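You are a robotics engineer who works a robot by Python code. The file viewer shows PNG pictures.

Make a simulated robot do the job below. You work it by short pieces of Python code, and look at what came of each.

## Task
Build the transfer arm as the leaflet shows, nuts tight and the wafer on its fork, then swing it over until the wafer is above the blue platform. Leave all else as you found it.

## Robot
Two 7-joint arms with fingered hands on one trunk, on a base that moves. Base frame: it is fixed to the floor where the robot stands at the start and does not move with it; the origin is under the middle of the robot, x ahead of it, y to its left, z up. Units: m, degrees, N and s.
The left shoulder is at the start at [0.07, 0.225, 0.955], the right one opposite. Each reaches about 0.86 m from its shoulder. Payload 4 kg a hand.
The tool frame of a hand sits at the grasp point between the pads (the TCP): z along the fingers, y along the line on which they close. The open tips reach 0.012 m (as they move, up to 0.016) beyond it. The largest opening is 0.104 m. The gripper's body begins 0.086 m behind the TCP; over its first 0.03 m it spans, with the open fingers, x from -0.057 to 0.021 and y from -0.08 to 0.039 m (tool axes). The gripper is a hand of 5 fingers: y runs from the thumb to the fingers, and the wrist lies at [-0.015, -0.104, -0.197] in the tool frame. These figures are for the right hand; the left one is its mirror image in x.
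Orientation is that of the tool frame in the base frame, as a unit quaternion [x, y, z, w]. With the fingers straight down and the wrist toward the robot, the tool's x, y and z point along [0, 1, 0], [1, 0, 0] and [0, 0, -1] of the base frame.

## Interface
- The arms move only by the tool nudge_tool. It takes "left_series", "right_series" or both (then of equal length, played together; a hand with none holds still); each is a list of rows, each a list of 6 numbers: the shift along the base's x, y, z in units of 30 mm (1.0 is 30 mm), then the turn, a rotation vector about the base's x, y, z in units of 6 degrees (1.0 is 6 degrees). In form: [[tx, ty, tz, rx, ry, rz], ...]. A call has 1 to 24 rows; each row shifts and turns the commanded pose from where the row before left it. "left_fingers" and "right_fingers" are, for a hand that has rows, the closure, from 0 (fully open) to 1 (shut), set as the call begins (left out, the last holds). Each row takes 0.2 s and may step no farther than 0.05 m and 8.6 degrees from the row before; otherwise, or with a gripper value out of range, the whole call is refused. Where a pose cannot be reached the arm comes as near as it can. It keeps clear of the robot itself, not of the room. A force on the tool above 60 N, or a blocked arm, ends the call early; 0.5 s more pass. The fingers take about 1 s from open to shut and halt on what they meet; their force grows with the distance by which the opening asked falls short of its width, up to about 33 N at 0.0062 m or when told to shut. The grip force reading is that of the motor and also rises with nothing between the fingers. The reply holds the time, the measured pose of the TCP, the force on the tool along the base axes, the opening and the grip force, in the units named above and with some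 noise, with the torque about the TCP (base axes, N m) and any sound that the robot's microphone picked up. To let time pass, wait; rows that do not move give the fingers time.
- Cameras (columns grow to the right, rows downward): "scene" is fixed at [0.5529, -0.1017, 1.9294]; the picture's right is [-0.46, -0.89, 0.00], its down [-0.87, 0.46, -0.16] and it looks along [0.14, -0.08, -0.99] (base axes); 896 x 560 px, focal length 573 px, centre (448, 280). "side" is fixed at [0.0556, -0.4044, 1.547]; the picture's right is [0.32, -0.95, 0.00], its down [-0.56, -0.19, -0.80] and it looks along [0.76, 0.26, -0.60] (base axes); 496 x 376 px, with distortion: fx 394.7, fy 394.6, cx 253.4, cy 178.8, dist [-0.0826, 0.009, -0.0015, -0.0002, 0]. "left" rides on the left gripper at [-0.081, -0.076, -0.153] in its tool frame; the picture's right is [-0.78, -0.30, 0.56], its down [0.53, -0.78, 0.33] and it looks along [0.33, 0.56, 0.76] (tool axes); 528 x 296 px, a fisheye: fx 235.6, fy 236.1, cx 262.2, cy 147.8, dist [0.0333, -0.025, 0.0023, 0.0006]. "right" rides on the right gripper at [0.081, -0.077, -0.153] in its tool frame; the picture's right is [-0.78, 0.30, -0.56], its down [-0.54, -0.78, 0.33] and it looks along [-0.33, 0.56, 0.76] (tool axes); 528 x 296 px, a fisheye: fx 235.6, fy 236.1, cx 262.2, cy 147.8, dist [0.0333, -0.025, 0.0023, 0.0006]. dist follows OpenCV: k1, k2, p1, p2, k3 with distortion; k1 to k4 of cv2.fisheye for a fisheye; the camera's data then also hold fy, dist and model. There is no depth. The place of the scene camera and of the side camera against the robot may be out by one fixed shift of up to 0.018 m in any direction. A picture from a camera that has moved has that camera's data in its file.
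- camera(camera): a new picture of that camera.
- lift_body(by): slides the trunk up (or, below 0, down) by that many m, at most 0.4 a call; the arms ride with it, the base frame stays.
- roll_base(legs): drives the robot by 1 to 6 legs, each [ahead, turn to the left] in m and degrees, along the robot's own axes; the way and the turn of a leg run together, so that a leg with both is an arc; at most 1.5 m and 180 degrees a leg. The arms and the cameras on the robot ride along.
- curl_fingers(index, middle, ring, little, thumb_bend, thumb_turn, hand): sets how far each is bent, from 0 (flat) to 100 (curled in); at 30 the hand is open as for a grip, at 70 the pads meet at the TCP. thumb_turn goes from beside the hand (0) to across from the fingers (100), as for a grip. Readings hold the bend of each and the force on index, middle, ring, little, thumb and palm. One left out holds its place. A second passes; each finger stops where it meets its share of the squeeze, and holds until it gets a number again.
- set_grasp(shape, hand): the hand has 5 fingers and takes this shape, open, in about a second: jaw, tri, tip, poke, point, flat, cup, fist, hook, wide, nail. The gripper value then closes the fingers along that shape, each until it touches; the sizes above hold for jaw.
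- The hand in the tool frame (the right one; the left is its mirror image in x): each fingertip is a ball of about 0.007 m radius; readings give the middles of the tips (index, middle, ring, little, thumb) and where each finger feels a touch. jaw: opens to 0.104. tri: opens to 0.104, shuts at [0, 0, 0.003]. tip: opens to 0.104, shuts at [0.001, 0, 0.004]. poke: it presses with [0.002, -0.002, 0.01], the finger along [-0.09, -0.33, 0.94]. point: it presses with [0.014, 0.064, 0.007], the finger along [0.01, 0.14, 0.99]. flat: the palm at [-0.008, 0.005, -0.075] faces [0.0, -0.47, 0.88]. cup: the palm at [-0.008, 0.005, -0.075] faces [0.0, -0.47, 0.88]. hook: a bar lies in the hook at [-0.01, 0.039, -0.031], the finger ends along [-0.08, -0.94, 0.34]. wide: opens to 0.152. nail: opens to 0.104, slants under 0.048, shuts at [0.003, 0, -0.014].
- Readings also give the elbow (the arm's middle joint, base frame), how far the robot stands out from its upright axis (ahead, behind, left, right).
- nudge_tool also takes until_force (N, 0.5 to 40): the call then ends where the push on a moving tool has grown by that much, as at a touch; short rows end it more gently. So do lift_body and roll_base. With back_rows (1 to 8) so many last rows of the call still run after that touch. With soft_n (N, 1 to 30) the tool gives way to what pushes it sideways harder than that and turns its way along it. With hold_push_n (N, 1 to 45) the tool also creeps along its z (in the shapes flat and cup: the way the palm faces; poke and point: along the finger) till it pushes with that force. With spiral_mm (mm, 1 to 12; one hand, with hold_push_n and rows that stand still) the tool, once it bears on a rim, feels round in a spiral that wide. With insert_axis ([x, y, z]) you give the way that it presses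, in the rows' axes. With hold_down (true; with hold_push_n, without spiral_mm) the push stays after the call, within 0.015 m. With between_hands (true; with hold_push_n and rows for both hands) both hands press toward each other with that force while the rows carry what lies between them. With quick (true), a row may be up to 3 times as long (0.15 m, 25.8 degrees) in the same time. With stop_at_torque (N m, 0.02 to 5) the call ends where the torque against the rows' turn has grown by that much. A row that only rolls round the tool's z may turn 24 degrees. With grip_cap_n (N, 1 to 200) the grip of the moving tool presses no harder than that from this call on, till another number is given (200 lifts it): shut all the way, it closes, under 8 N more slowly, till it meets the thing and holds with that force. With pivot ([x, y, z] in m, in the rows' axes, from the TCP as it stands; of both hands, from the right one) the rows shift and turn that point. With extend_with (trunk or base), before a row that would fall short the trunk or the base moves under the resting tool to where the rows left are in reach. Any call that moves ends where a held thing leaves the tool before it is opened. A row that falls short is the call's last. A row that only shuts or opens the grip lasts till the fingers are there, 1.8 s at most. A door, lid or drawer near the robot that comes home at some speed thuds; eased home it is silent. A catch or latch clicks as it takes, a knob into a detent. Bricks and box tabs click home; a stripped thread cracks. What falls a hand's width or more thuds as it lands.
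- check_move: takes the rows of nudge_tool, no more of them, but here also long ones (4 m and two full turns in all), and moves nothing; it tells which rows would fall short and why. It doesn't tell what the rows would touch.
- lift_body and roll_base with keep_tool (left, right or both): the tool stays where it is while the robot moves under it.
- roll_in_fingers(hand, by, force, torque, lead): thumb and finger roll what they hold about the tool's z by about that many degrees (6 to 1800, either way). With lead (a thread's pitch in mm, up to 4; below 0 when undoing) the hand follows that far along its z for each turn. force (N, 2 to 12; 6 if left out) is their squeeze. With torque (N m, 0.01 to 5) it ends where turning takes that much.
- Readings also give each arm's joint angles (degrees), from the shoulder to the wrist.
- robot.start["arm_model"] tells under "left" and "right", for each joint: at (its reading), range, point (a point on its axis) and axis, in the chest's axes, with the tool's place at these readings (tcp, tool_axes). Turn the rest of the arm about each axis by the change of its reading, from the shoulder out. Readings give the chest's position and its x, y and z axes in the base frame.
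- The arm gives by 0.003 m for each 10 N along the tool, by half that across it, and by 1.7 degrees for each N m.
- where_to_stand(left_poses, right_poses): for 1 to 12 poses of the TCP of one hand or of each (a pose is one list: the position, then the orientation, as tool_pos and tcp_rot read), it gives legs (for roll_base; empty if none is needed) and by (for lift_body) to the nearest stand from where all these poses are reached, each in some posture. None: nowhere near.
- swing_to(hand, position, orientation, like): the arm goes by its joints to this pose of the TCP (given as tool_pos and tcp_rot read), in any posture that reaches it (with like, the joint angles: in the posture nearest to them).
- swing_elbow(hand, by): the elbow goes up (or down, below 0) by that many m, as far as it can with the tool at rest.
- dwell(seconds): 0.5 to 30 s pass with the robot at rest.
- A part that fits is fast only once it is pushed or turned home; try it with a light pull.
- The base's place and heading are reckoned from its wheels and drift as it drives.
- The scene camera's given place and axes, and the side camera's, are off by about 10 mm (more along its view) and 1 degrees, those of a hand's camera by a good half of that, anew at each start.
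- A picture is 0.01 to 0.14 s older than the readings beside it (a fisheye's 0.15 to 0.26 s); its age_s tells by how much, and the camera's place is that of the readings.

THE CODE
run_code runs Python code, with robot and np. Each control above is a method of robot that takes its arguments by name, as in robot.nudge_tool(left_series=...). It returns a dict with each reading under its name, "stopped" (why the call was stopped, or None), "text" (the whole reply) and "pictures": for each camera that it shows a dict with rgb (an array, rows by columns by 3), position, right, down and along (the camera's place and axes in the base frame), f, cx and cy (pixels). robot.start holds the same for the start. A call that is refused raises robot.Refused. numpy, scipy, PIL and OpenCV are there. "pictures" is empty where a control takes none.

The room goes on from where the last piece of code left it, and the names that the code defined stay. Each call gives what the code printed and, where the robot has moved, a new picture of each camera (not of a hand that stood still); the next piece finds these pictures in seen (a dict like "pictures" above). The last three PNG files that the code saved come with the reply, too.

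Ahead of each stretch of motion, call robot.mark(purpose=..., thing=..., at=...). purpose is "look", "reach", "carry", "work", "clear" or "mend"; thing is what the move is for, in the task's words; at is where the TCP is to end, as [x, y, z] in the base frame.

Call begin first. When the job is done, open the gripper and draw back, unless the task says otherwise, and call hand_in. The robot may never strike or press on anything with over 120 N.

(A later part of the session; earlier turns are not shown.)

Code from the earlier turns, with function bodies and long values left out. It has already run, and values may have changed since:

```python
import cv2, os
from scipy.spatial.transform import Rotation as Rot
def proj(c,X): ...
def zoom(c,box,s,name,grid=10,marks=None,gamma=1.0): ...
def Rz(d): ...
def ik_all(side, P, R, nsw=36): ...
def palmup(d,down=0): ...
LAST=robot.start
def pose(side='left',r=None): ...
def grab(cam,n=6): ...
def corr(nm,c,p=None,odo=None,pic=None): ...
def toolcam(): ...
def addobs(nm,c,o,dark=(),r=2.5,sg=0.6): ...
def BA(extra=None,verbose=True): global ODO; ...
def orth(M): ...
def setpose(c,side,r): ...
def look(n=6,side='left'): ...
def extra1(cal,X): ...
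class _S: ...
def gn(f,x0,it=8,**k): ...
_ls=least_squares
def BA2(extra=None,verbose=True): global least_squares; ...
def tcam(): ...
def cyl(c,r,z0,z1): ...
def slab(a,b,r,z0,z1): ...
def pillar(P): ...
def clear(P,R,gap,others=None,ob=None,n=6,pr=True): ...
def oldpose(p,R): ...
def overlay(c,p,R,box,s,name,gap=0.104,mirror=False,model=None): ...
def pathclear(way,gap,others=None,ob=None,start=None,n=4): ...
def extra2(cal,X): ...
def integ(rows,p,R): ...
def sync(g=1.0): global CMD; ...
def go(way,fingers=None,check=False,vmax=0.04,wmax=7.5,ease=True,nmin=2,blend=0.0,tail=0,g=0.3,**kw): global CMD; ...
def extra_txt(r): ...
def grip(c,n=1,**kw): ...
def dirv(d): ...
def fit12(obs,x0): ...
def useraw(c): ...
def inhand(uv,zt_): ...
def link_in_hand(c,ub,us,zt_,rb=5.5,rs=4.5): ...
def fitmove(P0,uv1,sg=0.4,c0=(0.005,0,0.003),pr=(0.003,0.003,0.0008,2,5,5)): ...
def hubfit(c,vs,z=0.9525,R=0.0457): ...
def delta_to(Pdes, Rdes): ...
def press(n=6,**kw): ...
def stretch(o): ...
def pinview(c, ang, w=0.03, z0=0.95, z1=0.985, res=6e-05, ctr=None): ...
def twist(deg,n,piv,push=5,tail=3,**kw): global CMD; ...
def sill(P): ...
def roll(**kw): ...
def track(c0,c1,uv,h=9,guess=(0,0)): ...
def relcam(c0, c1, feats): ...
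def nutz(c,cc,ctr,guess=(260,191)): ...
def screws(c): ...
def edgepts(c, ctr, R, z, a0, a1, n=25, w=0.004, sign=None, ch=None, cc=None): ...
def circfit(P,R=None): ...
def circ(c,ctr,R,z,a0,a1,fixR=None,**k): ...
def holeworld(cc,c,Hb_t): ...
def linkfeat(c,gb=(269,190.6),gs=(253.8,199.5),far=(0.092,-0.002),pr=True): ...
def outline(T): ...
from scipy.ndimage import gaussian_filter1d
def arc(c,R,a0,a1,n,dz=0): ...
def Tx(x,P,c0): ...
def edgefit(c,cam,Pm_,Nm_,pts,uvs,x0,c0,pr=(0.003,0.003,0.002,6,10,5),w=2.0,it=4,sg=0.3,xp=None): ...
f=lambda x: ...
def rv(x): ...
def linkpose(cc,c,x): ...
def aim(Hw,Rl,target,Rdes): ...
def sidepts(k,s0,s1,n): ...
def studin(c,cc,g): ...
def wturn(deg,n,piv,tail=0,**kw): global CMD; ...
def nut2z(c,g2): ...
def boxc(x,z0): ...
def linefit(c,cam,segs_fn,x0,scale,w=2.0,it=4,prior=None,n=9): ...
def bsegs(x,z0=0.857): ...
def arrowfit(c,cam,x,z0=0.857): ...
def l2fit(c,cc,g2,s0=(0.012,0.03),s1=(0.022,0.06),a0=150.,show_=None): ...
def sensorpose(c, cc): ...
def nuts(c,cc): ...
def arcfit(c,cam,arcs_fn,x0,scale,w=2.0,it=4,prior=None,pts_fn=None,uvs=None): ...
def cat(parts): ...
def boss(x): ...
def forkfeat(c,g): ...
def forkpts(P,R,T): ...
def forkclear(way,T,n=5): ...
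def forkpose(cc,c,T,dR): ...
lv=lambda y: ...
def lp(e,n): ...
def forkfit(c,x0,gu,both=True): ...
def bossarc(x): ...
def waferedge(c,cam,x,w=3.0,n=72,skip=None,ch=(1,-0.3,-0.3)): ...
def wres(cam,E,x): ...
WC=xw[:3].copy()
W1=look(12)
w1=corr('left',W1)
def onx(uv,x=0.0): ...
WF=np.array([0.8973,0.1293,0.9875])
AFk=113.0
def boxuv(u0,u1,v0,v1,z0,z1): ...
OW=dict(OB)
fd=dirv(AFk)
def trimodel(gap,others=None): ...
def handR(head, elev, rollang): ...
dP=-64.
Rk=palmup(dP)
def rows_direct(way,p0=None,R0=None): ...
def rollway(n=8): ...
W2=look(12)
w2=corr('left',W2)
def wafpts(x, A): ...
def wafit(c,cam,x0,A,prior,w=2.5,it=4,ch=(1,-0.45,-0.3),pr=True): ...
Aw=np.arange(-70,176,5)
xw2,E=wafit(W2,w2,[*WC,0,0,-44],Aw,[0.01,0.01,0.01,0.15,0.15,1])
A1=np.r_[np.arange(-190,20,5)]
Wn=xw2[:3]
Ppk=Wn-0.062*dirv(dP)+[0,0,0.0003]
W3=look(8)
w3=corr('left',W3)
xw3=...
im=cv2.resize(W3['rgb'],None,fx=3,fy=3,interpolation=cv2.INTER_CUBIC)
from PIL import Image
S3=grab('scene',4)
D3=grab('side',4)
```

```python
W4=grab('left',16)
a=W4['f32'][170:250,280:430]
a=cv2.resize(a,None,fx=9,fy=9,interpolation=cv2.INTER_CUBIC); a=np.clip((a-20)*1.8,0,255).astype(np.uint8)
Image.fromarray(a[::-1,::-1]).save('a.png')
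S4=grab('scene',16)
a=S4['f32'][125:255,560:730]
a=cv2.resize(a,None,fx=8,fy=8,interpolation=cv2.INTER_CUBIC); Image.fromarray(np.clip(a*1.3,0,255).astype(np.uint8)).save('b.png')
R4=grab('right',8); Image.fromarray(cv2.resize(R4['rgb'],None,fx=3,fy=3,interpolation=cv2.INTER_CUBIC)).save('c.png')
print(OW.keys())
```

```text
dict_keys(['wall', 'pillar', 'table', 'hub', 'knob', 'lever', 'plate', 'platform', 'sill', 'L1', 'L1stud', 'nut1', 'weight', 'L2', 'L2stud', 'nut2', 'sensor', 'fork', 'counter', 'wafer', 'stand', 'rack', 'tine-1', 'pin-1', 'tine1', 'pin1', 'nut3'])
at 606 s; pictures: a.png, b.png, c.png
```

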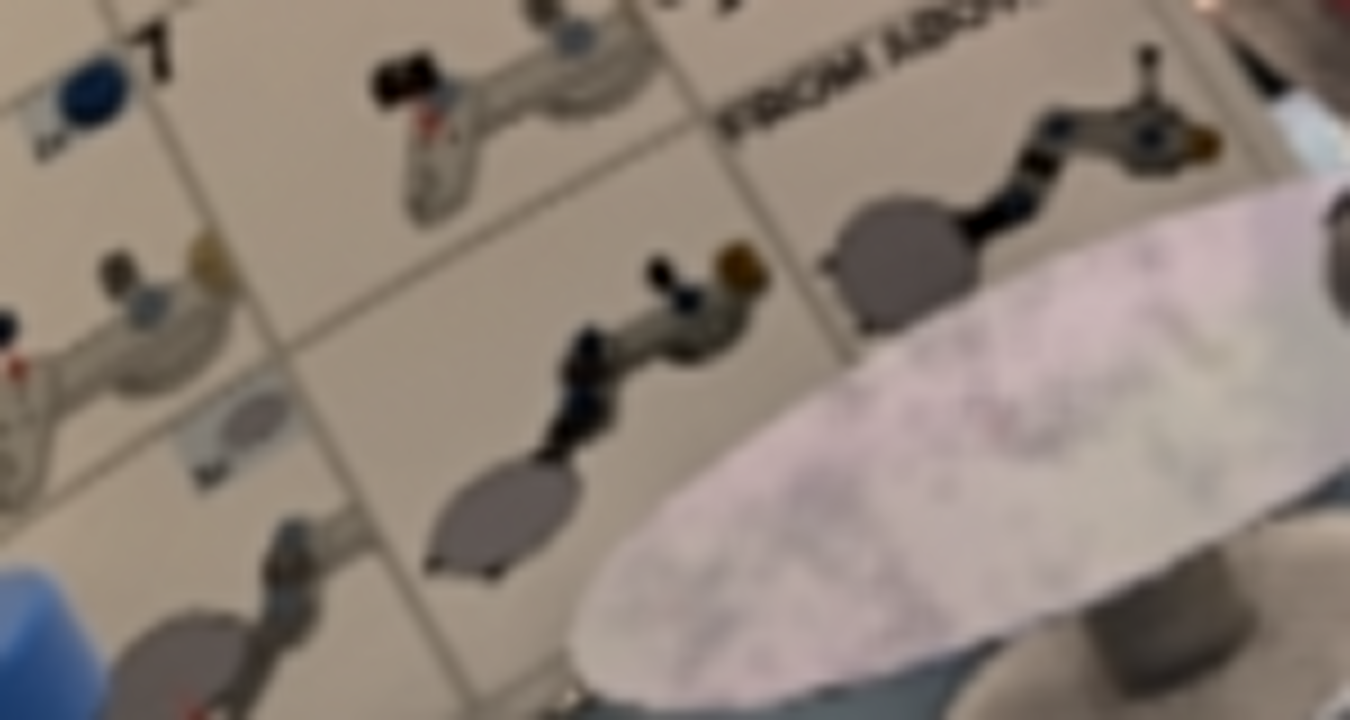

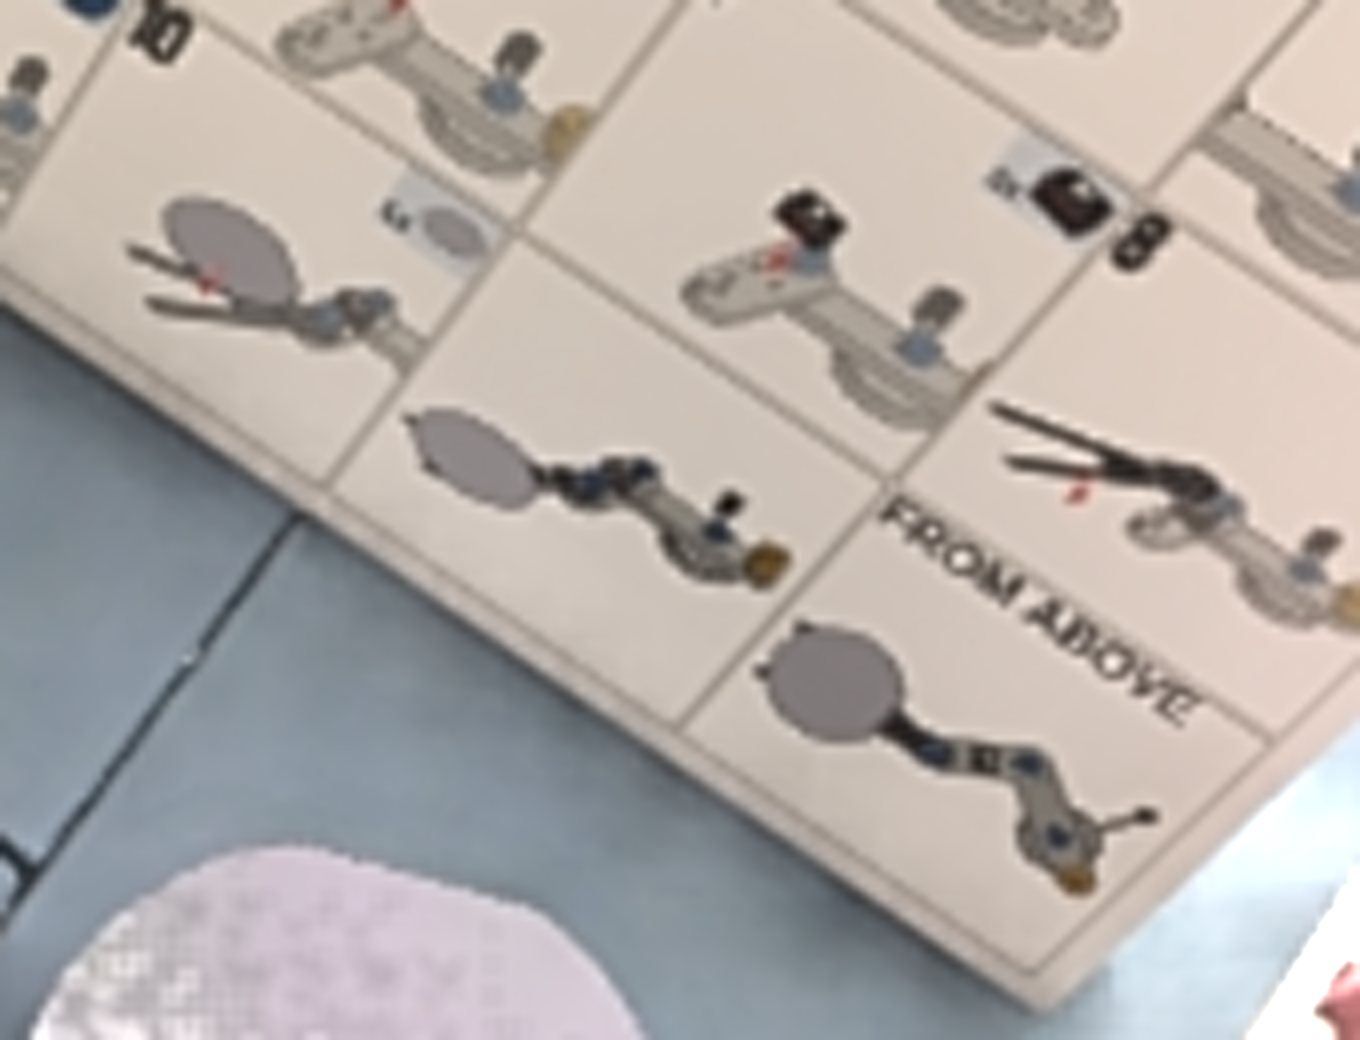

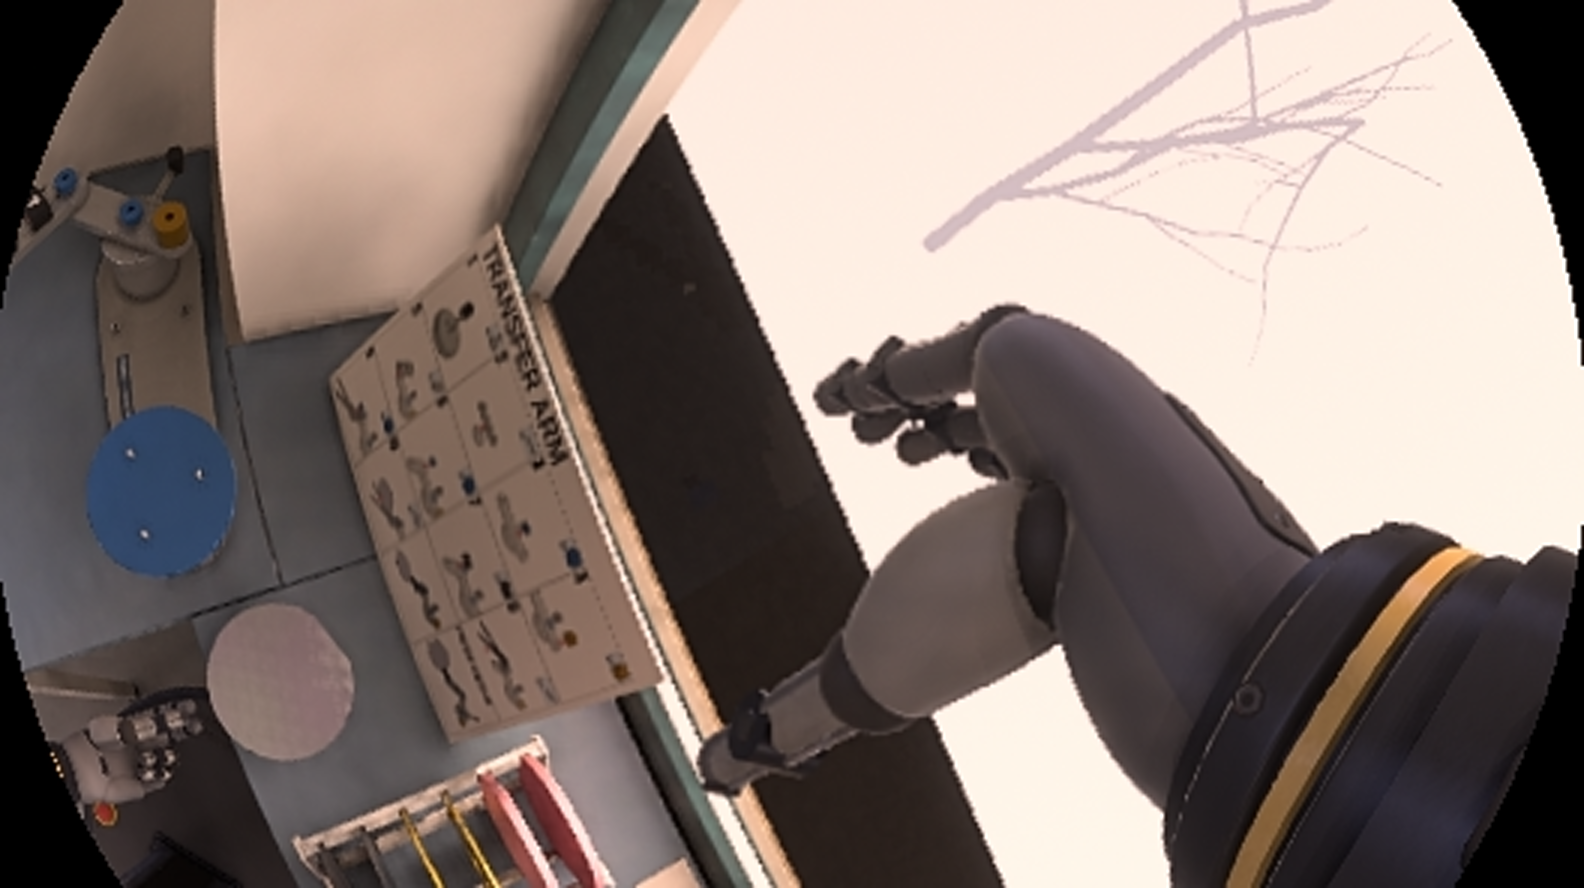

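```python
Wn=np.array([0.6062,-0.4150,0.9075])
def qof(R): return Rot.from_matrix(R).as_quat().tolist()
for d in [-64,-40,-10,10,25,40,55,70,85]:
    P=WF-0.062*dirv(d); R=palmup(d)
    r=robot.where_to_stand(left_poses=[list(map(float,P))+qof(R)])
    cl=clear(P,R,0.004,'tri',{k:v for k,v in OW.items()},pr=False)[:3]
    print(d,np.round(P,3),r['text'][:160].replace('\n',' '),[(float(a),b,c) for a,b,c in cl])
print(robot.start['arm_model']['left'])
```

```text
-64 [0.87  0.185 0.988] legs: [] by: -0.2 [(10.3, 'tine1', 'midtip'), (16.3, 'tine-1', 'idxtip'), (19.3, 'pin1', 'ringDIP')]
-40 [0.85  0.169 0.988] legs: [] by: 0.0 [(-3.5, 'tine1', 'midtip'), (-0.5, 'pin1', 'thIP'), (38.8, 'tine-1', 'idxtip')]
-10 [0.836 0.14  0.988] legs: [] by: 0.0 [(-3.4, 'tine1', 'idxtip'), (17.7, 'pin1', 'idxtip'), (58.6, 'tine-1', 'idxtip')]
10 [0.836 0.119 0.988] legs: [] by: 0.0 [(9.1, 'tine1', 'idxtip'), (36.5, 'pin1', 'idxtip'), (63.3, 'tine-1', 'midtip')]
25 [0.841 0.103 0.988] legs: [] by: 0.0 [(16.7, 'tine1', 'idxtip'), (51.8, 'pin1', 'idxtip'), (58.2, 'tine-1', 'midtip')]
40 [0.85  0.089 0.988] legs: [] by: 0.0 [(20.3, 'tine1', 'midtip'), (51.1, 'tine-1', 'midtip'), (66.6, 'pin1', 'idxtip')]
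55 [0.862 0.079 0.988] legs: [] by: 0.0 [(15.8, 'tine1', 'midtip'), (40.6, 'fork', 'litPIP'), (43.1, 'tine-1', 'midtip')]
70 [0.876 0.071 0.988] legs: [] by: 0.0 [(10.9, 'tine1', 'midtip'), (13.9, 'fork', 'litPIP'), (19.5, 'L2', 'litPIP')]
85 [0.892 0.068 0.988] legs: [] by: 0.0 [(-8.9, 'L2', 'litMCP'), (-3.8, 'fork', 'ringDIP'), (9.3, 'nut3', 'litPIP')]
{'at': [124.54, 26.92, -68.0, 73.37, -98.43, 109.29, -135.39], 'range': [[-66.0, 170.0], [-23.0, 147.0], [-147.0, 147.0], [2.0, 144.0], [-164.0, 164.0], [-115.0, 115.0], [-172.0, 172.0]], 'point': [[0.0698, 0.155, 0.0001], [0.0698, 0.225, 0.0001], [0.1425, 0.2699, 0.0501], [0.3149, 0.3579, 0.1779], [0.3617, 0.3056, 0.2507], [0.4329, 0.1659, 0.3916], [0.466, 0.1659, 0.3477]], 'axis': [[0.0, -1.0, 0.0], [-0.5671, 0.0, 0.8236], [-0.7344, -0.4527, -0.5057], [0.6655, -0.334, -0.6675], [-0.3379, 0.6626, -0.6684], [0.5608, 0.7121, 0.4224], [-0.6018, 0.0001, 0.7987]], 'slides': [False, False, False, False, False, False, False], 'tcp': [0.5374, 0.1509, 0.1944], 'tool_axes': [[-0.0001, 1.0, -0.0003], [1.0, 0.0001, -0.0001], [-0.0001, -0.0003, -1.0]]}
at 606 s; pictures: scene, side
```

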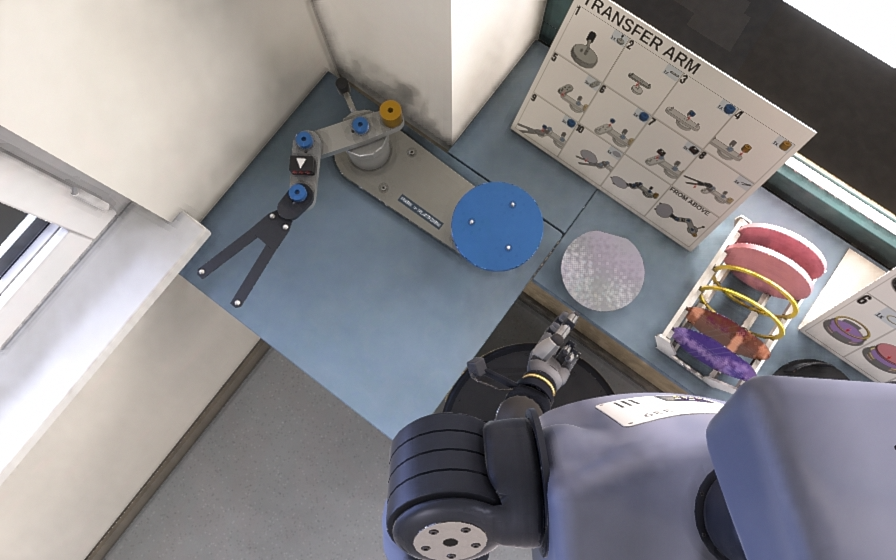

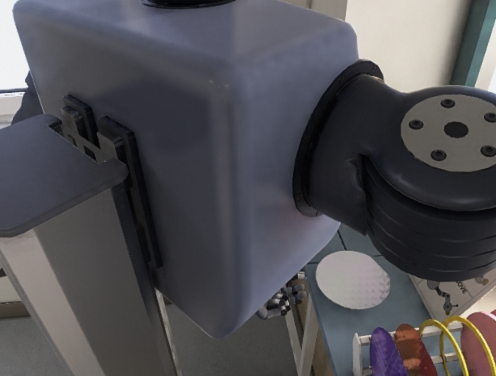

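```python
for d in [-64,-70,-76,-82,-88]:
    P=Wn-0.062*dirv(d); R=palmup(d)
    ob={k:v for k,v in OW.items() if k not in('wafer',)}
    cl=clear(P,R,0.026,'tri',ob,pr=False)[:4]
    r=robot.check_move(left_series=rows_direct([(P,R)]))
    print(d,np.round(P,3),[(float(a),b,c) for a,b,c in cl],r['text'][:200].replace('\n',' '))
```

```text
-64 [ 0.579 -0.359  0.908] [(3.2, 'counter', 'midDIP'), (14.3, 'stand', 'midtip'), (73.3, 'table', 'idxMCP'), (98.3, 'platform', 'cam')] every row is in reach left fingertips at the last pose, as now bent (base frame): [[0.588, -0.359, 0.884], [0.572, -0.367, 0.884], [0.532, -0.321, 0.914], [0.519, -0.319, 0.915], [0.58, -0.362, 0.931]
-70 [ 0.585 -0.357  0.908] [(3.2, 'counter', 'midDIP'), (14.3, 'stand', 'midtip'), (59.7, 'table', 'idxMCP'), (77.9, 'platform', 'cam')] every row is in reach left fingertips at the last pose, as now bent (base frame): [[0.594, -0.357, 0.884], [0.577, -0.363, 0.884], [0.542, -0.314, 0.914], [0.529, -0.311, 0.915], [0.585, -0.359, 0.931
-76 [ 0.591 -0.355  0.908] [(3.2, 'counter', 'midDIP'), (14.4, 'stand', 'midtip'), (46.7, 'table', 'idxMCP'), (57.5, 'platform', 'cam')] every row is in reach left fingertips at the last pose, as now bent (base frame): [[0.6, -0.356, 0.884], [0.583, -0.361, 0.884], [0.553, -0.307, 0.914], [0.541, -0.303, 0.915], [0.591, -0.358, 0.931]]
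-82 [ 0.598 -0.354  0.908] [(3.2, 'counter', 'midDIP'), (14.4, 'stand', 'midtip'), (34.7, 'table', 'idxMCP'), (37.5, 'platform', 'cam')] every row is in reach left fingertips at the last pose, as now bent (base frame): [[0.607, -0.356, 0.884], [0.589, -0.359, 0.884], [0.564, -0.303, 0.914], [0.553, -0.297, 0.915], [0.597, -0.356, 0.931
-88 [ 0.604 -0.353  0.908] [(1.4, 'counter', 'midPIP'), (14.5, 'stand', 'midtip'), (19.1, 'platform', 'cam'), (24.3, 'table', 'idxMCP')] every row is in reach left fingertips at the last pose, as now bent (base frame): [[0.613, -0.357, 0.884], [0.595, -0.357, 0.884], [0.576, -0.299, 0.914], [0.565, -0.292, 0.915], [0.603, -0.356, 0.931
at 606 s; pictures: scene, side
```

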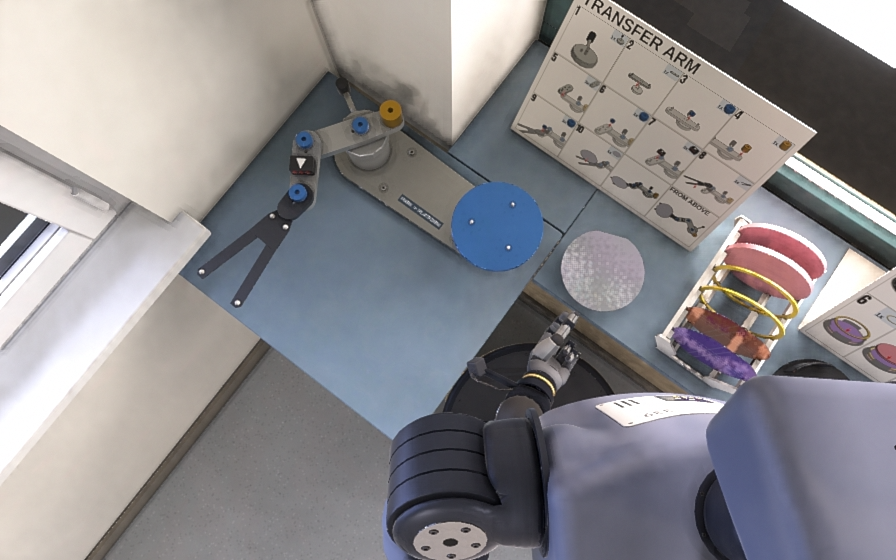

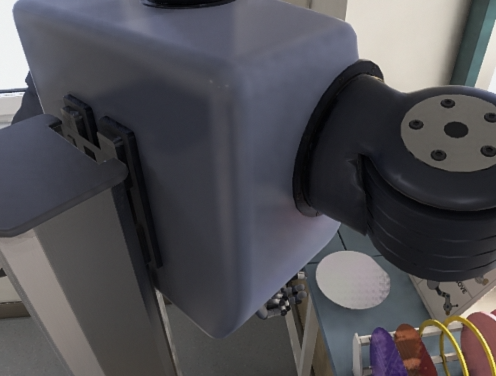

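```python
def wway(d0,d1,n=6,h=1.035,mid=(0.74,-0.15)):
    P0=Wn-0.062*dirv(d0); P1=WF-0.062*dirv(d1)
    way=[(P0,palmup(d0)),(np.r_[P0[:2],h-0.02],palmup(d0))]
    for k in range(1,n+1):
        t=k/n; d=d0+(d1-d0)*t
        C=(1-t)**2*Wn[:2]+2*t*(1-t)*np.array(mid)+t*t*WF[:2]
        way.append((np.r_[C-0.062*dirv(d)[:2],h],palmup(d)))
    way+= [(P1,palmup(d1)),(P1-0.06*dirv(d1),palmup(d1))]
    return way
for d0,d1 in [(-82,70),(-80,60),(-78,50),(-76,40),(-70,25)]:
    r=robot.check_move(left_series=rows_direct(wway(d0,d1)))
    print(d0,d1,r['text'][:420].replace('\n',' '))
print([k for k in r.keys()])
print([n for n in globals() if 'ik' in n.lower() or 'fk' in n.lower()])
```

```text
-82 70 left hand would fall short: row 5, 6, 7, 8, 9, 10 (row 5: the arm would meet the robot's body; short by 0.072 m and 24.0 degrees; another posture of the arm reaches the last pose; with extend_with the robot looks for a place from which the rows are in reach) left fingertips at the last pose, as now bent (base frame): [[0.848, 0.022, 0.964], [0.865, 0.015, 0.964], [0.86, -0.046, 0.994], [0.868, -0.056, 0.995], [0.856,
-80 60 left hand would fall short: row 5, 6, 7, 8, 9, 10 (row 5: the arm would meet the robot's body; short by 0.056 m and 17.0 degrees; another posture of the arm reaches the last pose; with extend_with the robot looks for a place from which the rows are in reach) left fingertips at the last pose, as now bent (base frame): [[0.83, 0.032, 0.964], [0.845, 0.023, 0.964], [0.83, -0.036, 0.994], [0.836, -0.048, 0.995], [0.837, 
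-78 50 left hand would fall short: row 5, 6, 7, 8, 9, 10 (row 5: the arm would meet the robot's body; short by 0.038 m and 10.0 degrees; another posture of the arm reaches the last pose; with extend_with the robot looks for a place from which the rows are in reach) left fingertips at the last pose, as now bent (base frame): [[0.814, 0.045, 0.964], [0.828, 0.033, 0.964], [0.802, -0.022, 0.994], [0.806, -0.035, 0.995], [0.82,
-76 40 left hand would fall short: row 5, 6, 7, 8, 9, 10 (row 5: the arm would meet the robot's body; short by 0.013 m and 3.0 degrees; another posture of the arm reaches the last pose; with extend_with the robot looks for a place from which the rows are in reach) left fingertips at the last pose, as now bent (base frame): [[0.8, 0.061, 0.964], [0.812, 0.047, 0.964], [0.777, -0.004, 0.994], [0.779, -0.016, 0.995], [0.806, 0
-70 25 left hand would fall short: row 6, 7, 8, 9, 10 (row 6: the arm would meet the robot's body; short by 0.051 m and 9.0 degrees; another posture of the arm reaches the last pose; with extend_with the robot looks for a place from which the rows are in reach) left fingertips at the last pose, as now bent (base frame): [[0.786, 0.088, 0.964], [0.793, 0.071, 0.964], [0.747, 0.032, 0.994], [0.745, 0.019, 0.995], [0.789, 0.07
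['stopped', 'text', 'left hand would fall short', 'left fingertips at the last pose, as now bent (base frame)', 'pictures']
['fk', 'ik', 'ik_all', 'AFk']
at 606 s; pictures: scene, side
```

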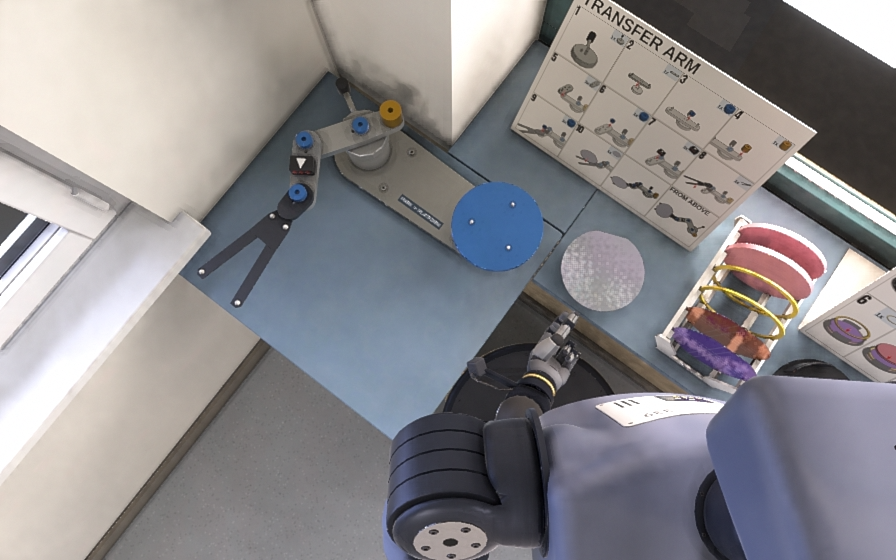

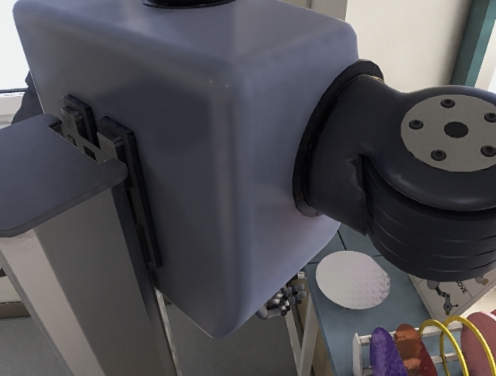

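```python
def wway2(d0,d1,h=1.035):
    P0=Wn-0.062*dirv(d0); P1=WF-0.062*dirv(d1)
    way=[(P0,palmup(d0)),(np.r_[P0[:2],h-0.02],palmup(d0)),(np.array([0.70,-0.20,h]),palmup(-65)),(np.array([0.79,-0.06,h]),palmup(-40))]
    for d in np.linspace(-20,d1,4): way.append((np.r_[(WF-0.062*dirv(d))[:2]+np.array([0,-0.1])*(d1-d)/(d1+20),h],palmup(d)))
    way+= [(P1,palmup(d1)),(P1-0.05*dirv(d1),palmup(d1))]
    return way
for d0,d1 in [(-82,70),(-82,55),(-82,40),(-70,25)]:
    r=robot.check_move(left_series=rows_direct(wway2(d0,d1)))
    print(d0,d1,r['text'][:260].replace('\n',' '))
print(LAST['chest position'],LAST['chest axes'],LAST['left_elbow'],LAST['stands out'])
```

```text
-82 70 left hand would fall short: row 6, 7, 8, 9, 10 (row 6: the arm would meet the robot's body; short by 0.001 m and 7.0 degrees; another posture of the arm reaches the last pose; with extend_with the robot looks for a place from which the rows are in reach) left 
-82 55 left hand would fall short: row 7, 8, 9, 10 (row 7: the arm would meet the robot's body; short by 0.012 m and 27.0 degrees; another posture of the arm reaches the last pose; with extend_with the robot looks for a place from which the rows are in reach) left fi
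-82 40 left hand would fall short: row 7, 8, 9, 10 (row 7: the arm would meet the robot's body; short by 0.01 m and 15.0 degrees; another posture of the arm reaches the last pose; with extend_with the robot looks for a place from which the rows are in reach) left fin
-70 25 left hand would fall short: row 7, 8, 9, 10 (row 7: the arm would meet the robot's body; short by 0.004 m and 3.0 degrees; another posture of the arm reaches the last pose; with extend_with the robot looks for a place from which the rows are in reach) left fin
[0.3173, -0.2123, 1.3803] [[0.9158, -0.4016, -0.0001], [0.4016, 0.9158, 0.0001], [0.0, -0.0001, 1.0]] [0.3025, 0.0961, 1.1314] [0.53, 0.27, 0.345, 0.541]
at 606 s; pictures: scene, side
```

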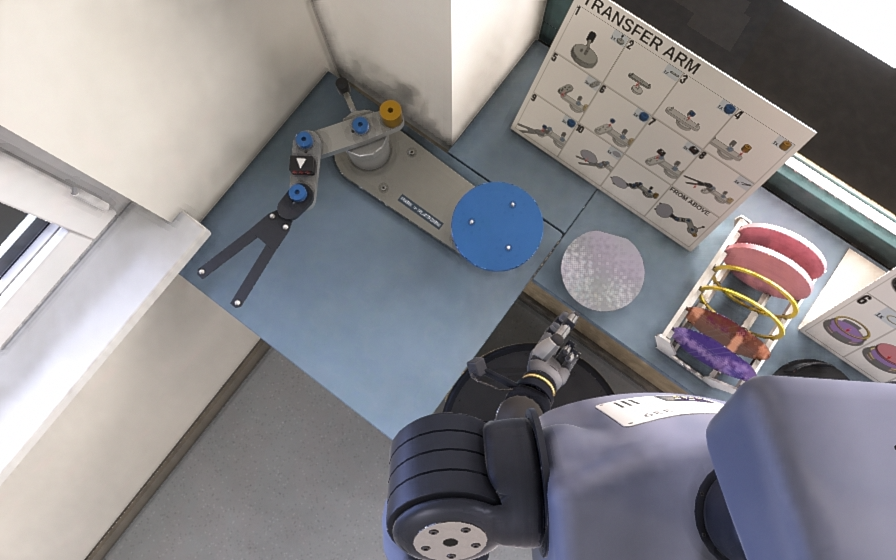

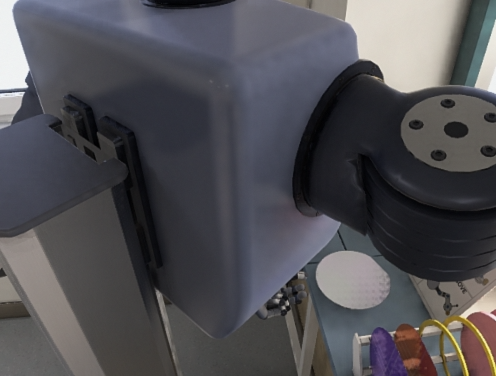

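```python
def sols(P,R,head=-23.7,cz=1.38,bxy=(0.3173,-0.2123)):
    C=Rz(head); c=np.array([*bxy,cz])
    d,out=ik_all('left',C.T@(P-c),C.T@R,72)
    return d,[(mg,q,el) for mg,q,el in out]
for head in [-23.7,10,40]:
  print('base heading',head)
  for d in [-64,-20,10,40,70]:
    P=WF-0.062*dirv(d); R=palmup(d)
    dist,out=sols(P,R,head)
    br={}
    for mg,q,el in out:
        if el[1]<0.2 and el[0]<0.25: continue
        key=(int(np.sign(q[6])),int(np.sign(q[4]//90+0.5)),int(q[5]>0))
        if key not in br or mg>br[key][0]: br[key]=(mg,q,el)
    print('  d',d,'dist',round(dist,3))
    for k,(mg,q,el) in br.items(): print('     ',k,round(mg),np.round(q).astype(int),np.round(el,2))
```

```text
base heading -23.7
  d -64 dist 0.569
      (1, 1, 0) 38 [-27  49  34  62 112 -77  80] [-0.01  0.48 -0.19]
      (-1, -1, 1) 38 [ -27   49   34   62  -68   77 -100] [-0.01  0.48 -0.19]
      (-1, 1, 1) 35 [ -31   84  -29   62   12   59 -136] [ 0.06  0.55 -0.05]
      (1, -1, 0) 11 [  63   86 -136   62 -151  -62   35] [ 0.1   0.55 -0.03]
  d -20 dist 0.414
      (1, 1, 0) 33 [-33  11  49 107  69 -51 129] [-0.09  0.3  -0.28]
      (-1, -1, 1) 33 [ -33   11   49  107 -111   51  -51] [-0.09  0.3  -0.28]
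      (-1, -1, 0) 37 [ 22  96 -98 107 -73 -41 -19] [0.06 0.56 0.01]
      (1, 1, 1) 12 [  54   97 -127  107  106   37  160] [0.04 0.55 0.01]
      (1, -1, 0) 8 [  66   18  137  107  -20 -107   37] [ 0.35  0.34 -0.14]
      (-1, 1, 1) 8 [  68   21  139  107  156  105 -147] [ 0.35  0.35 -0.13]
  d 10 dist 0.352
      (-1, 1, 0) 21 [ -37   11   26  121    1  -40 -151] [-0.11  0.3  -0.27]
      (-1, -1, 0) 23 [ -39   15   24  121   -2  -40 -144] [-0.11  0.32 -0.26]
      (1, 1, 1) 10 [-44  77 -17 121 154  61 122] [ 0.03  0.55 -0.07]
      (1, 1, 0) 10 [ 66 -11 137 121  14 -82  65] [ 0.36  0.18 -0.15]
      (-1, -1, 1) 3 [  56  -19  126  121 -161   78 -102] [ 0.33  0.13 -0.19]
  d 40 dist 0.373
      (-1, -1, 0) 28 [ -18    6   12  116  -36  -70 -120] [-0.01  0.26 -0.32]
      (1, 1, 1) 21 [-17   2  14 116 143  67  57] [-0.01  0.24 -0.32]
      (-1, 1, 0) 23 [  64   65 -121  116   12  -92  -33] [ 0.2   0.52 -0.08]
      (1, -1, 1) 1 [  77   60 -139  116 -163   90  155] [ 0.24  0.5  -0.05]
      (1, 1, 0) 1 [ 82 -22 146 116  36 -40  62] [ 0.38  0.11 -0.06]
      (-1, -1, 1) 1 [  82  -22  146  116 -144   40 -118] [ 0.38  0.11 -0.06]
  d 70 dist 0.462
      (-1, -1, 0) 23 [   5    2    9   95  -51  -92 -102] [ 0.12  0.24 -0.33]
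      (1, 1, 1) 23 [  5   2   9  95 129  92  78] [ 0.12  0.24 -0.33]
      (-1, 1, 0) 19 [  74   49 -122   95   47  -96  -22] [ 0.28  0.46 -0.07]
      (1, -1, 1) 16 [  69   51 -115   95 -137   99  155] [ 0.27  0.47 -0.09]
base heading 10
  d -64 dist 0.611
      (1, 1, 0) 40 [ 41  39 -39  42 111 -74  81] [ 0.26  0.42 -0.19]
      (-1, -1, 1) 40 [ 41  39 -39  42 -69  74 -99] [ 0.26  0.42 -0.19]
      (-1, 1, 1) 22 [  71    8  123   42  121   93 -138] [ 0.37  0.29 -0.12]
      (1, -1, 0) 22 [ 71   8 123  42 -59 -93  42] [ 0.37  0.29 -0.12]
  d -20 dist 0.455
      (1, 1, 0) 36 [  0  15   8  97  49 -57 136] [ 0.09  0.31 -0.32]
      (-1, -1, 1) 40 [   4   43  -22   97 -124   33  -18] [ 0.11  0.45 -0.24]
      (1, -1, 1) 34 [  16   56  -45   97 -130   20    3] [ 0.14  0.49 -0.19]
      (-1, 1, 0) 44 [  41   62  -80   97   15  -11 -128] [ 0.18  0.51 -0.13]
      (-1, -1, 0) 47 [  49   63  -91   97   -2  -10 -107] [ 0.2   0.51 -0.11]
      (1, 1, 1) 25 [  71   60 -120   97  139   15  123] [ 0.24  0.5  -0.07]
      (1, -1, 0) 8 [ 84 -15 139  97 -30 -80  34] [ 0.39  0.15 -0.05]
      (-1, 1, 1) 8 [  84  -15  139   97  150   80 -146] [ 0.39  0.15 -0.05]
  d 10 dist 0.417
      (-1, -1, 0) 38 [   6   33  -33  106   -7  -51 -131] [ 0.11  0.39 -0.28]
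  d 40 dist 0.467
      (-1, -1, 0) 36 [  16   13  -40   94  -30  -79 -108] [ 0.17  0.29 -0.31]
      (1, 1, 1) 24 [  8   1 -25  94 140  70  59] [ 0.13  0.22 -0.32]
      (-1, 1, 0) 29 [  69   25 -116   94   16  -86  -53] [ 0.35  0.35 -0.12]
      (1, -1, 1) 12 [  81   17 -134   94 -152   80  141] [ 0.38  0.31 -0.06]
  d 70 dist 0.574
      (-1, -1, 0) 19 [ 35  -3 -44  60 -31 -96 -83] [ 0.27  0.19 -0.26]
      (1, 1, 1) 18 [ 33  -5 -40  60 145  95  95] [ 0.26  0.18 -0.27]
      (-1, 1, 0) 25 [  73    2 -121   60   48  -90  -43] [ 0.38  0.22 -0.11]
      (1, -1, 1) 25 [  73    2 -121   60 -132   90  137] [ 0.38  0.22 -0.11]
base heading 40
  d -64 dist 0.709
  d -20 dist 0.549
      (1, 1, 0) 31 [ 31   8 -38  70  57 -46 138] [ 0.25  0.26 -0.27]
      (-1, -1, 1) 44 [ 59  21 -92  70 -96  16 -21] [ 0.34  0.32 -0.16]
      (1, -1, 0) 24 [  75   16 -123   70 -123   -3   30] [ 0.38  0.3  -0.09]
      (-1, 1, 1) 22 [  75   16 -123   70   57    3 -150] [ 0.38  0.3  -0.09]
  d 10 dist 0.512
      (-1, -1, 0) 11 [  21    1  -44   81    0  -45 -161] [ 0.2   0.22 -0.3 ]
      (-1, 1, 0) 37 [  53   14  -92   81    3  -44 -108] [ 0.33  0.28 -0.2 ]
  d 40 dist 0.564
      (-1, -1, 0) 15 [ 49  -8 -89  64  -5 -71 -90] [ 0.31  0.16 -0.21]
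      (1, 1, 1) 8 [ 33 -11 -65  64 156  67  74] [ 0.25  0.14 -0.26]
      (-1, 1, 0) 15 [ 54  -8 -97  64   2 -72 -84] [ 0.33  0.16 -0.19]
      (1, -1, 1) 8 [  71  -14 -124   64 -156   67  116] [ 0.36  0.13 -0.12]
  d 70 dist 0.674
at 606 s; pictures: none, as the robot has not moved
```

```python
import time
def wway3(d0,d1,p,h,Cm,dm=-30):
    P0=Wn-0.062*dirv(d0); P1=WF-0.062*dirv(d1)
    way=[(P0,palmup(d0)),(np.r_[P0[:2],1.01],palmup(d0)),(np.array([0.68,-0.22,1.03]),palmup(-65,p*0.6)),(np.array([Cm[0],Cm[1],h]),palmup(dm,p)),
         (np.array([Cm[0]+0.01,Cm[1]+0.02,h]),palmup(dm+35,p)),(np.array([0.84,0.04,1.03]),palmup(40,p*0.4)),(np.r_[P1[:2],1.02],palmup(d1)),(P1,palmup(d1)),(P1-0.05*dirv(d1),palmup(d1))]
    return way
t0=time.time()
for p in [0,-10,-15,-20,-25,-30,-40]:
    for Cm in [(0.78,-0.06),(0.84,-0.04),(0.76,0.02)]:
        r=robot.check_move(left_series=rows_direct(wway3(-80,70,p,1.03,Cm)))
        print(p,Cm,r['text'][:130].replace('\n',' '))
print(time.time()-t0)
```

```text
0 (0.78, -0.06) left hand would fall short: row 5, 6, 7, 8, 9 (row 5: the arm would meet the robot's body; short by 0.011 m and 16.0 degrees; anot
0 (0.84, -0.04) left hand would fall short: row 5, 6, 7, 8, 9 (row 5: the arm would meet the robot's body; short by 0.007 m and 10.0 degrees; anot
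0 (0.76, 0.02) left hand would fall short: row 5, 6, 7, 8, 9 (row 5: the arm would meet the robot's body; short by 0.005 m and 7.0 degrees; anoth
-10 (0.78, -0.06) left hand would fall short: row 5, 6, 7, 8, 9 (row 5: the arm would meet the robot's body; short by 0.011 m and 16.0 degrees; anot
-10 (0.84, -0.04) left hand would fall short: row 5, 6, 7, 8, 9 (row 5: the arm would meet the robot's body; short by 0.007 m and 10.0 degrees; anot
-10 (0.76, 0.02) left hand would fall short: row 5, 6, 7, 8, 9 (row 5: the arm would meet the robot's body; short by 0.005 m and 7.0 degrees; anoth
-15 (0.78, -0.06) left hand would fall short: row 5, 6, 7, 8, 9 (row 5: the arm would meet the robot's body; short by 0.011 m and 15.0 degrees; anot
-15 (0.84, -0.04) left hand would fall short: row 5, 6, 7, 8, 9 (row 5: the arm would meet the robot's body; short by 0.007 m and 10.0 degrees; anot
-15 (0.76, 0.02) left hand would fall short: row 5, 6, 7, 8, 9 (row 5: the arm would meet the robot's body; short by 0.004 m and 6.0 degrees; anoth
-20 (0.78, -0.06) left hand would fall short: row 5, 6, 7, 8, 9 (row 5: the arm would meet the robot's body; short by 0.011 m and 16.0 degrees; anot
-20 (0.84, -0.04) left hand would fall short: row 5, 6, 7, 8, 9 (row 5: the arm would meet the robot's body; short by 0.007 m and 10.0 degrees; anot
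-20 (0.76, 0.02) left hand would fall short: row 5, 6, 7, 8, 9 (row 5: the arm would meet the robot's body; short by 0.004 m and 7.0 degrees; anoth
-25 (0.78, -0.06) every row is in reach left fingertips at the last pose, as now bent (base frame): [[0.851, 0.031, 0.964], [0.868, 0.025, 0.964], [
-25 (0.84, -0.04) every row is in reach left fingertips at the last pose, as now bent (base frame): [[0.851, 0.031, 0.964], [0.868, 0.025, 0.964], [
-25 (0.76, 0.02) every row is in reach left fingertips at the last pose, as now bent (base frame): [[0.851, 0.031, 0.964], [0.868, 0.025, 0.964], [
-30 (0.78, -0.06) every row is in reach left fingertips at the last pose, as now bent (base frame): [[0.851, 0.031, 0.964], [0.868, 0.025, 0.964], [
-30 (0.84, -0.04) every row is in reach left fingertips at the last pose, as now bent (base frame): [[0.851, 0.031, 0.964], [0.868, 0.025, 0.964], [
-30 (0.76, 0.02) every row is in reach left fingertips at the last pose, as now bent (base frame): [[0.851, 0.031, 0.964], [0.868, 0.025, 0.964], [
-40 (0.78, -0.06) every row is in reach left fingertips at the last pose, as now bent (base frame): [[0.851, 0.031, 0.964], [0.868, 0.025, 0.964], [
-40 (0.84, -0.04) every row is in reach left fingertips at the last pose, as now bent (base frame): [[0.851, 0.031, 0.964], [0.868, 0.025, 0.964], [
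-40 (0.76, 0.02) every row is in reach left fingertips at the last pose, as now bent (base frame): [[0.851, 0.031, 0.964], [0.868, 0.025, 0.964], [
9.189381122589111
at 606 s; pictures: scene, side
```

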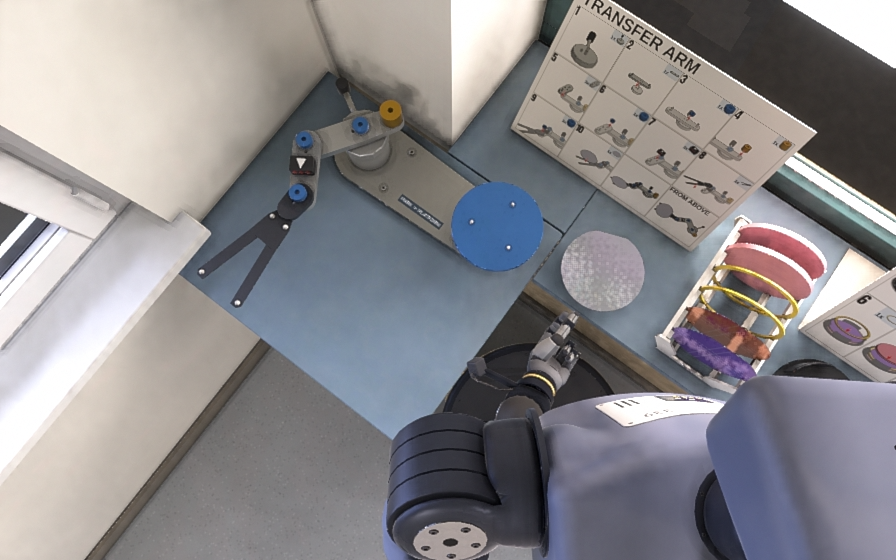

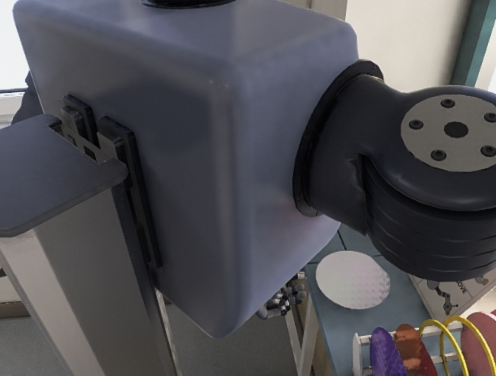

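```python
dP=-81.; Rk=palmup(dP); Ppk=Wn-0.062*dirv(dP); Ppk[2]=0.9075
way=[(np.r_[(Wn-0.094*dirv(dP+5))[:2],0.909],palmup(dP+4)),(Ppk,Rk)]
ob={k:v for k,v in OW.items() if k!='wafer'}
pathclear(way,0.02,'tri',ob,n=5)
go(way,check=True,vmax=0.012,wmax=4,blend=0.8)
robot.mark(purpose='reach',thing='wafer',at=[float(x) for x in Ppk])
go(way,fingers=0.81,vmax=0.012,wmax=4,blend=0.8,until_force=6)
W5=look(8); w5=corr('left',W5)
xw5,E5=wafit(W5,w5,[*Wn,0,0,-42],np.arange(-100,76,5.0),[0.004,0.004,0.003,0.3,0.3,3])
im=cv2.resize(W5['rgb'],None,fx=3,fy=3,interpolation=cv2.INTER_CUBIC)
for p in proj(w5,wafpts(xw5,np.arange(-180,180,10.))): cv2.circle(im,(int((p[0]+0.5)*3),int((p[1]+0.5)*3)),2,(255,0,0),-1)
Image.fromarray(im).save('a.png'); print(pose()[0],LAST['left_fingertips'],LAST['left_joint angles'])
```

```text
[(4.5, 'counter', 'midPIP', [0.597, -0.354, 0.908]), (16.0, 'stand', 'midDIP', [0.597, -0.354, 0.908]), (36.6, 'table', 'idxMCP', [0.597, -0.354, 0.908]), (40.7, 'platform', 'cam', [0.597, -0.354, 0.908]), (78.1, 'plate', 'idxMCP', [0.597, -0.354, 0.908])]
8 rows: every row is in reach
left fingertips at the last pose, as now bent (base frame): [[0.605, -0.356, 0.884], [0.588, -0.359, 0.884], [0.562, -0.303, 0.914], [0.551, -0.298, 0.915], [0.596, -0.357, 0.931]]
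t 609.2 stop: None | pos [ 0.5953 -0.3542  0.908 ] yaw/lean/pitch [-175.42  -85.42  -89.92] F [1.1, -0.7, -0.1] M [0.0, -0.01, 0.01] gap 0.02 grip 0.0
   q [-22.3, 22.3, -37.0, 110.4, 28.4, -29.8, 148.1] elbow [0.4226, 0.1127, 1.0868] ff [0.0, 0.1, 0.1, 0.0, 0.0, 0.0] chest z 1.3803
   meas-cmd mm [-1.2 -0.4  0.5] deg [-0.01  0.08  0.16]
   > left joints allow a turn about the tool's z of: [70.0, -150.0]
wafer [ 0.6052 -0.4172  0.9068] [ -0.14   0.06 -41.38] sd [0.4 2.9 1. ] [0.2 0.2 1.5] rms 3.17
[ 0.5953 -0.3542  0.908 ] [[-0.0091, 0.0173, 0.0036], [0.0095, 0.0165, 0.0047], [0.025, -0.0074, -0.0552], [0.0366, -0.0077, -0.0618], [-0.0002, -0.0172, 0.0035]] [-22.3, 22.3, -37.0, 110.4, 28.4, -29.8, 148.1]
at 609 s; pictures: scene, left, side, a.png
```

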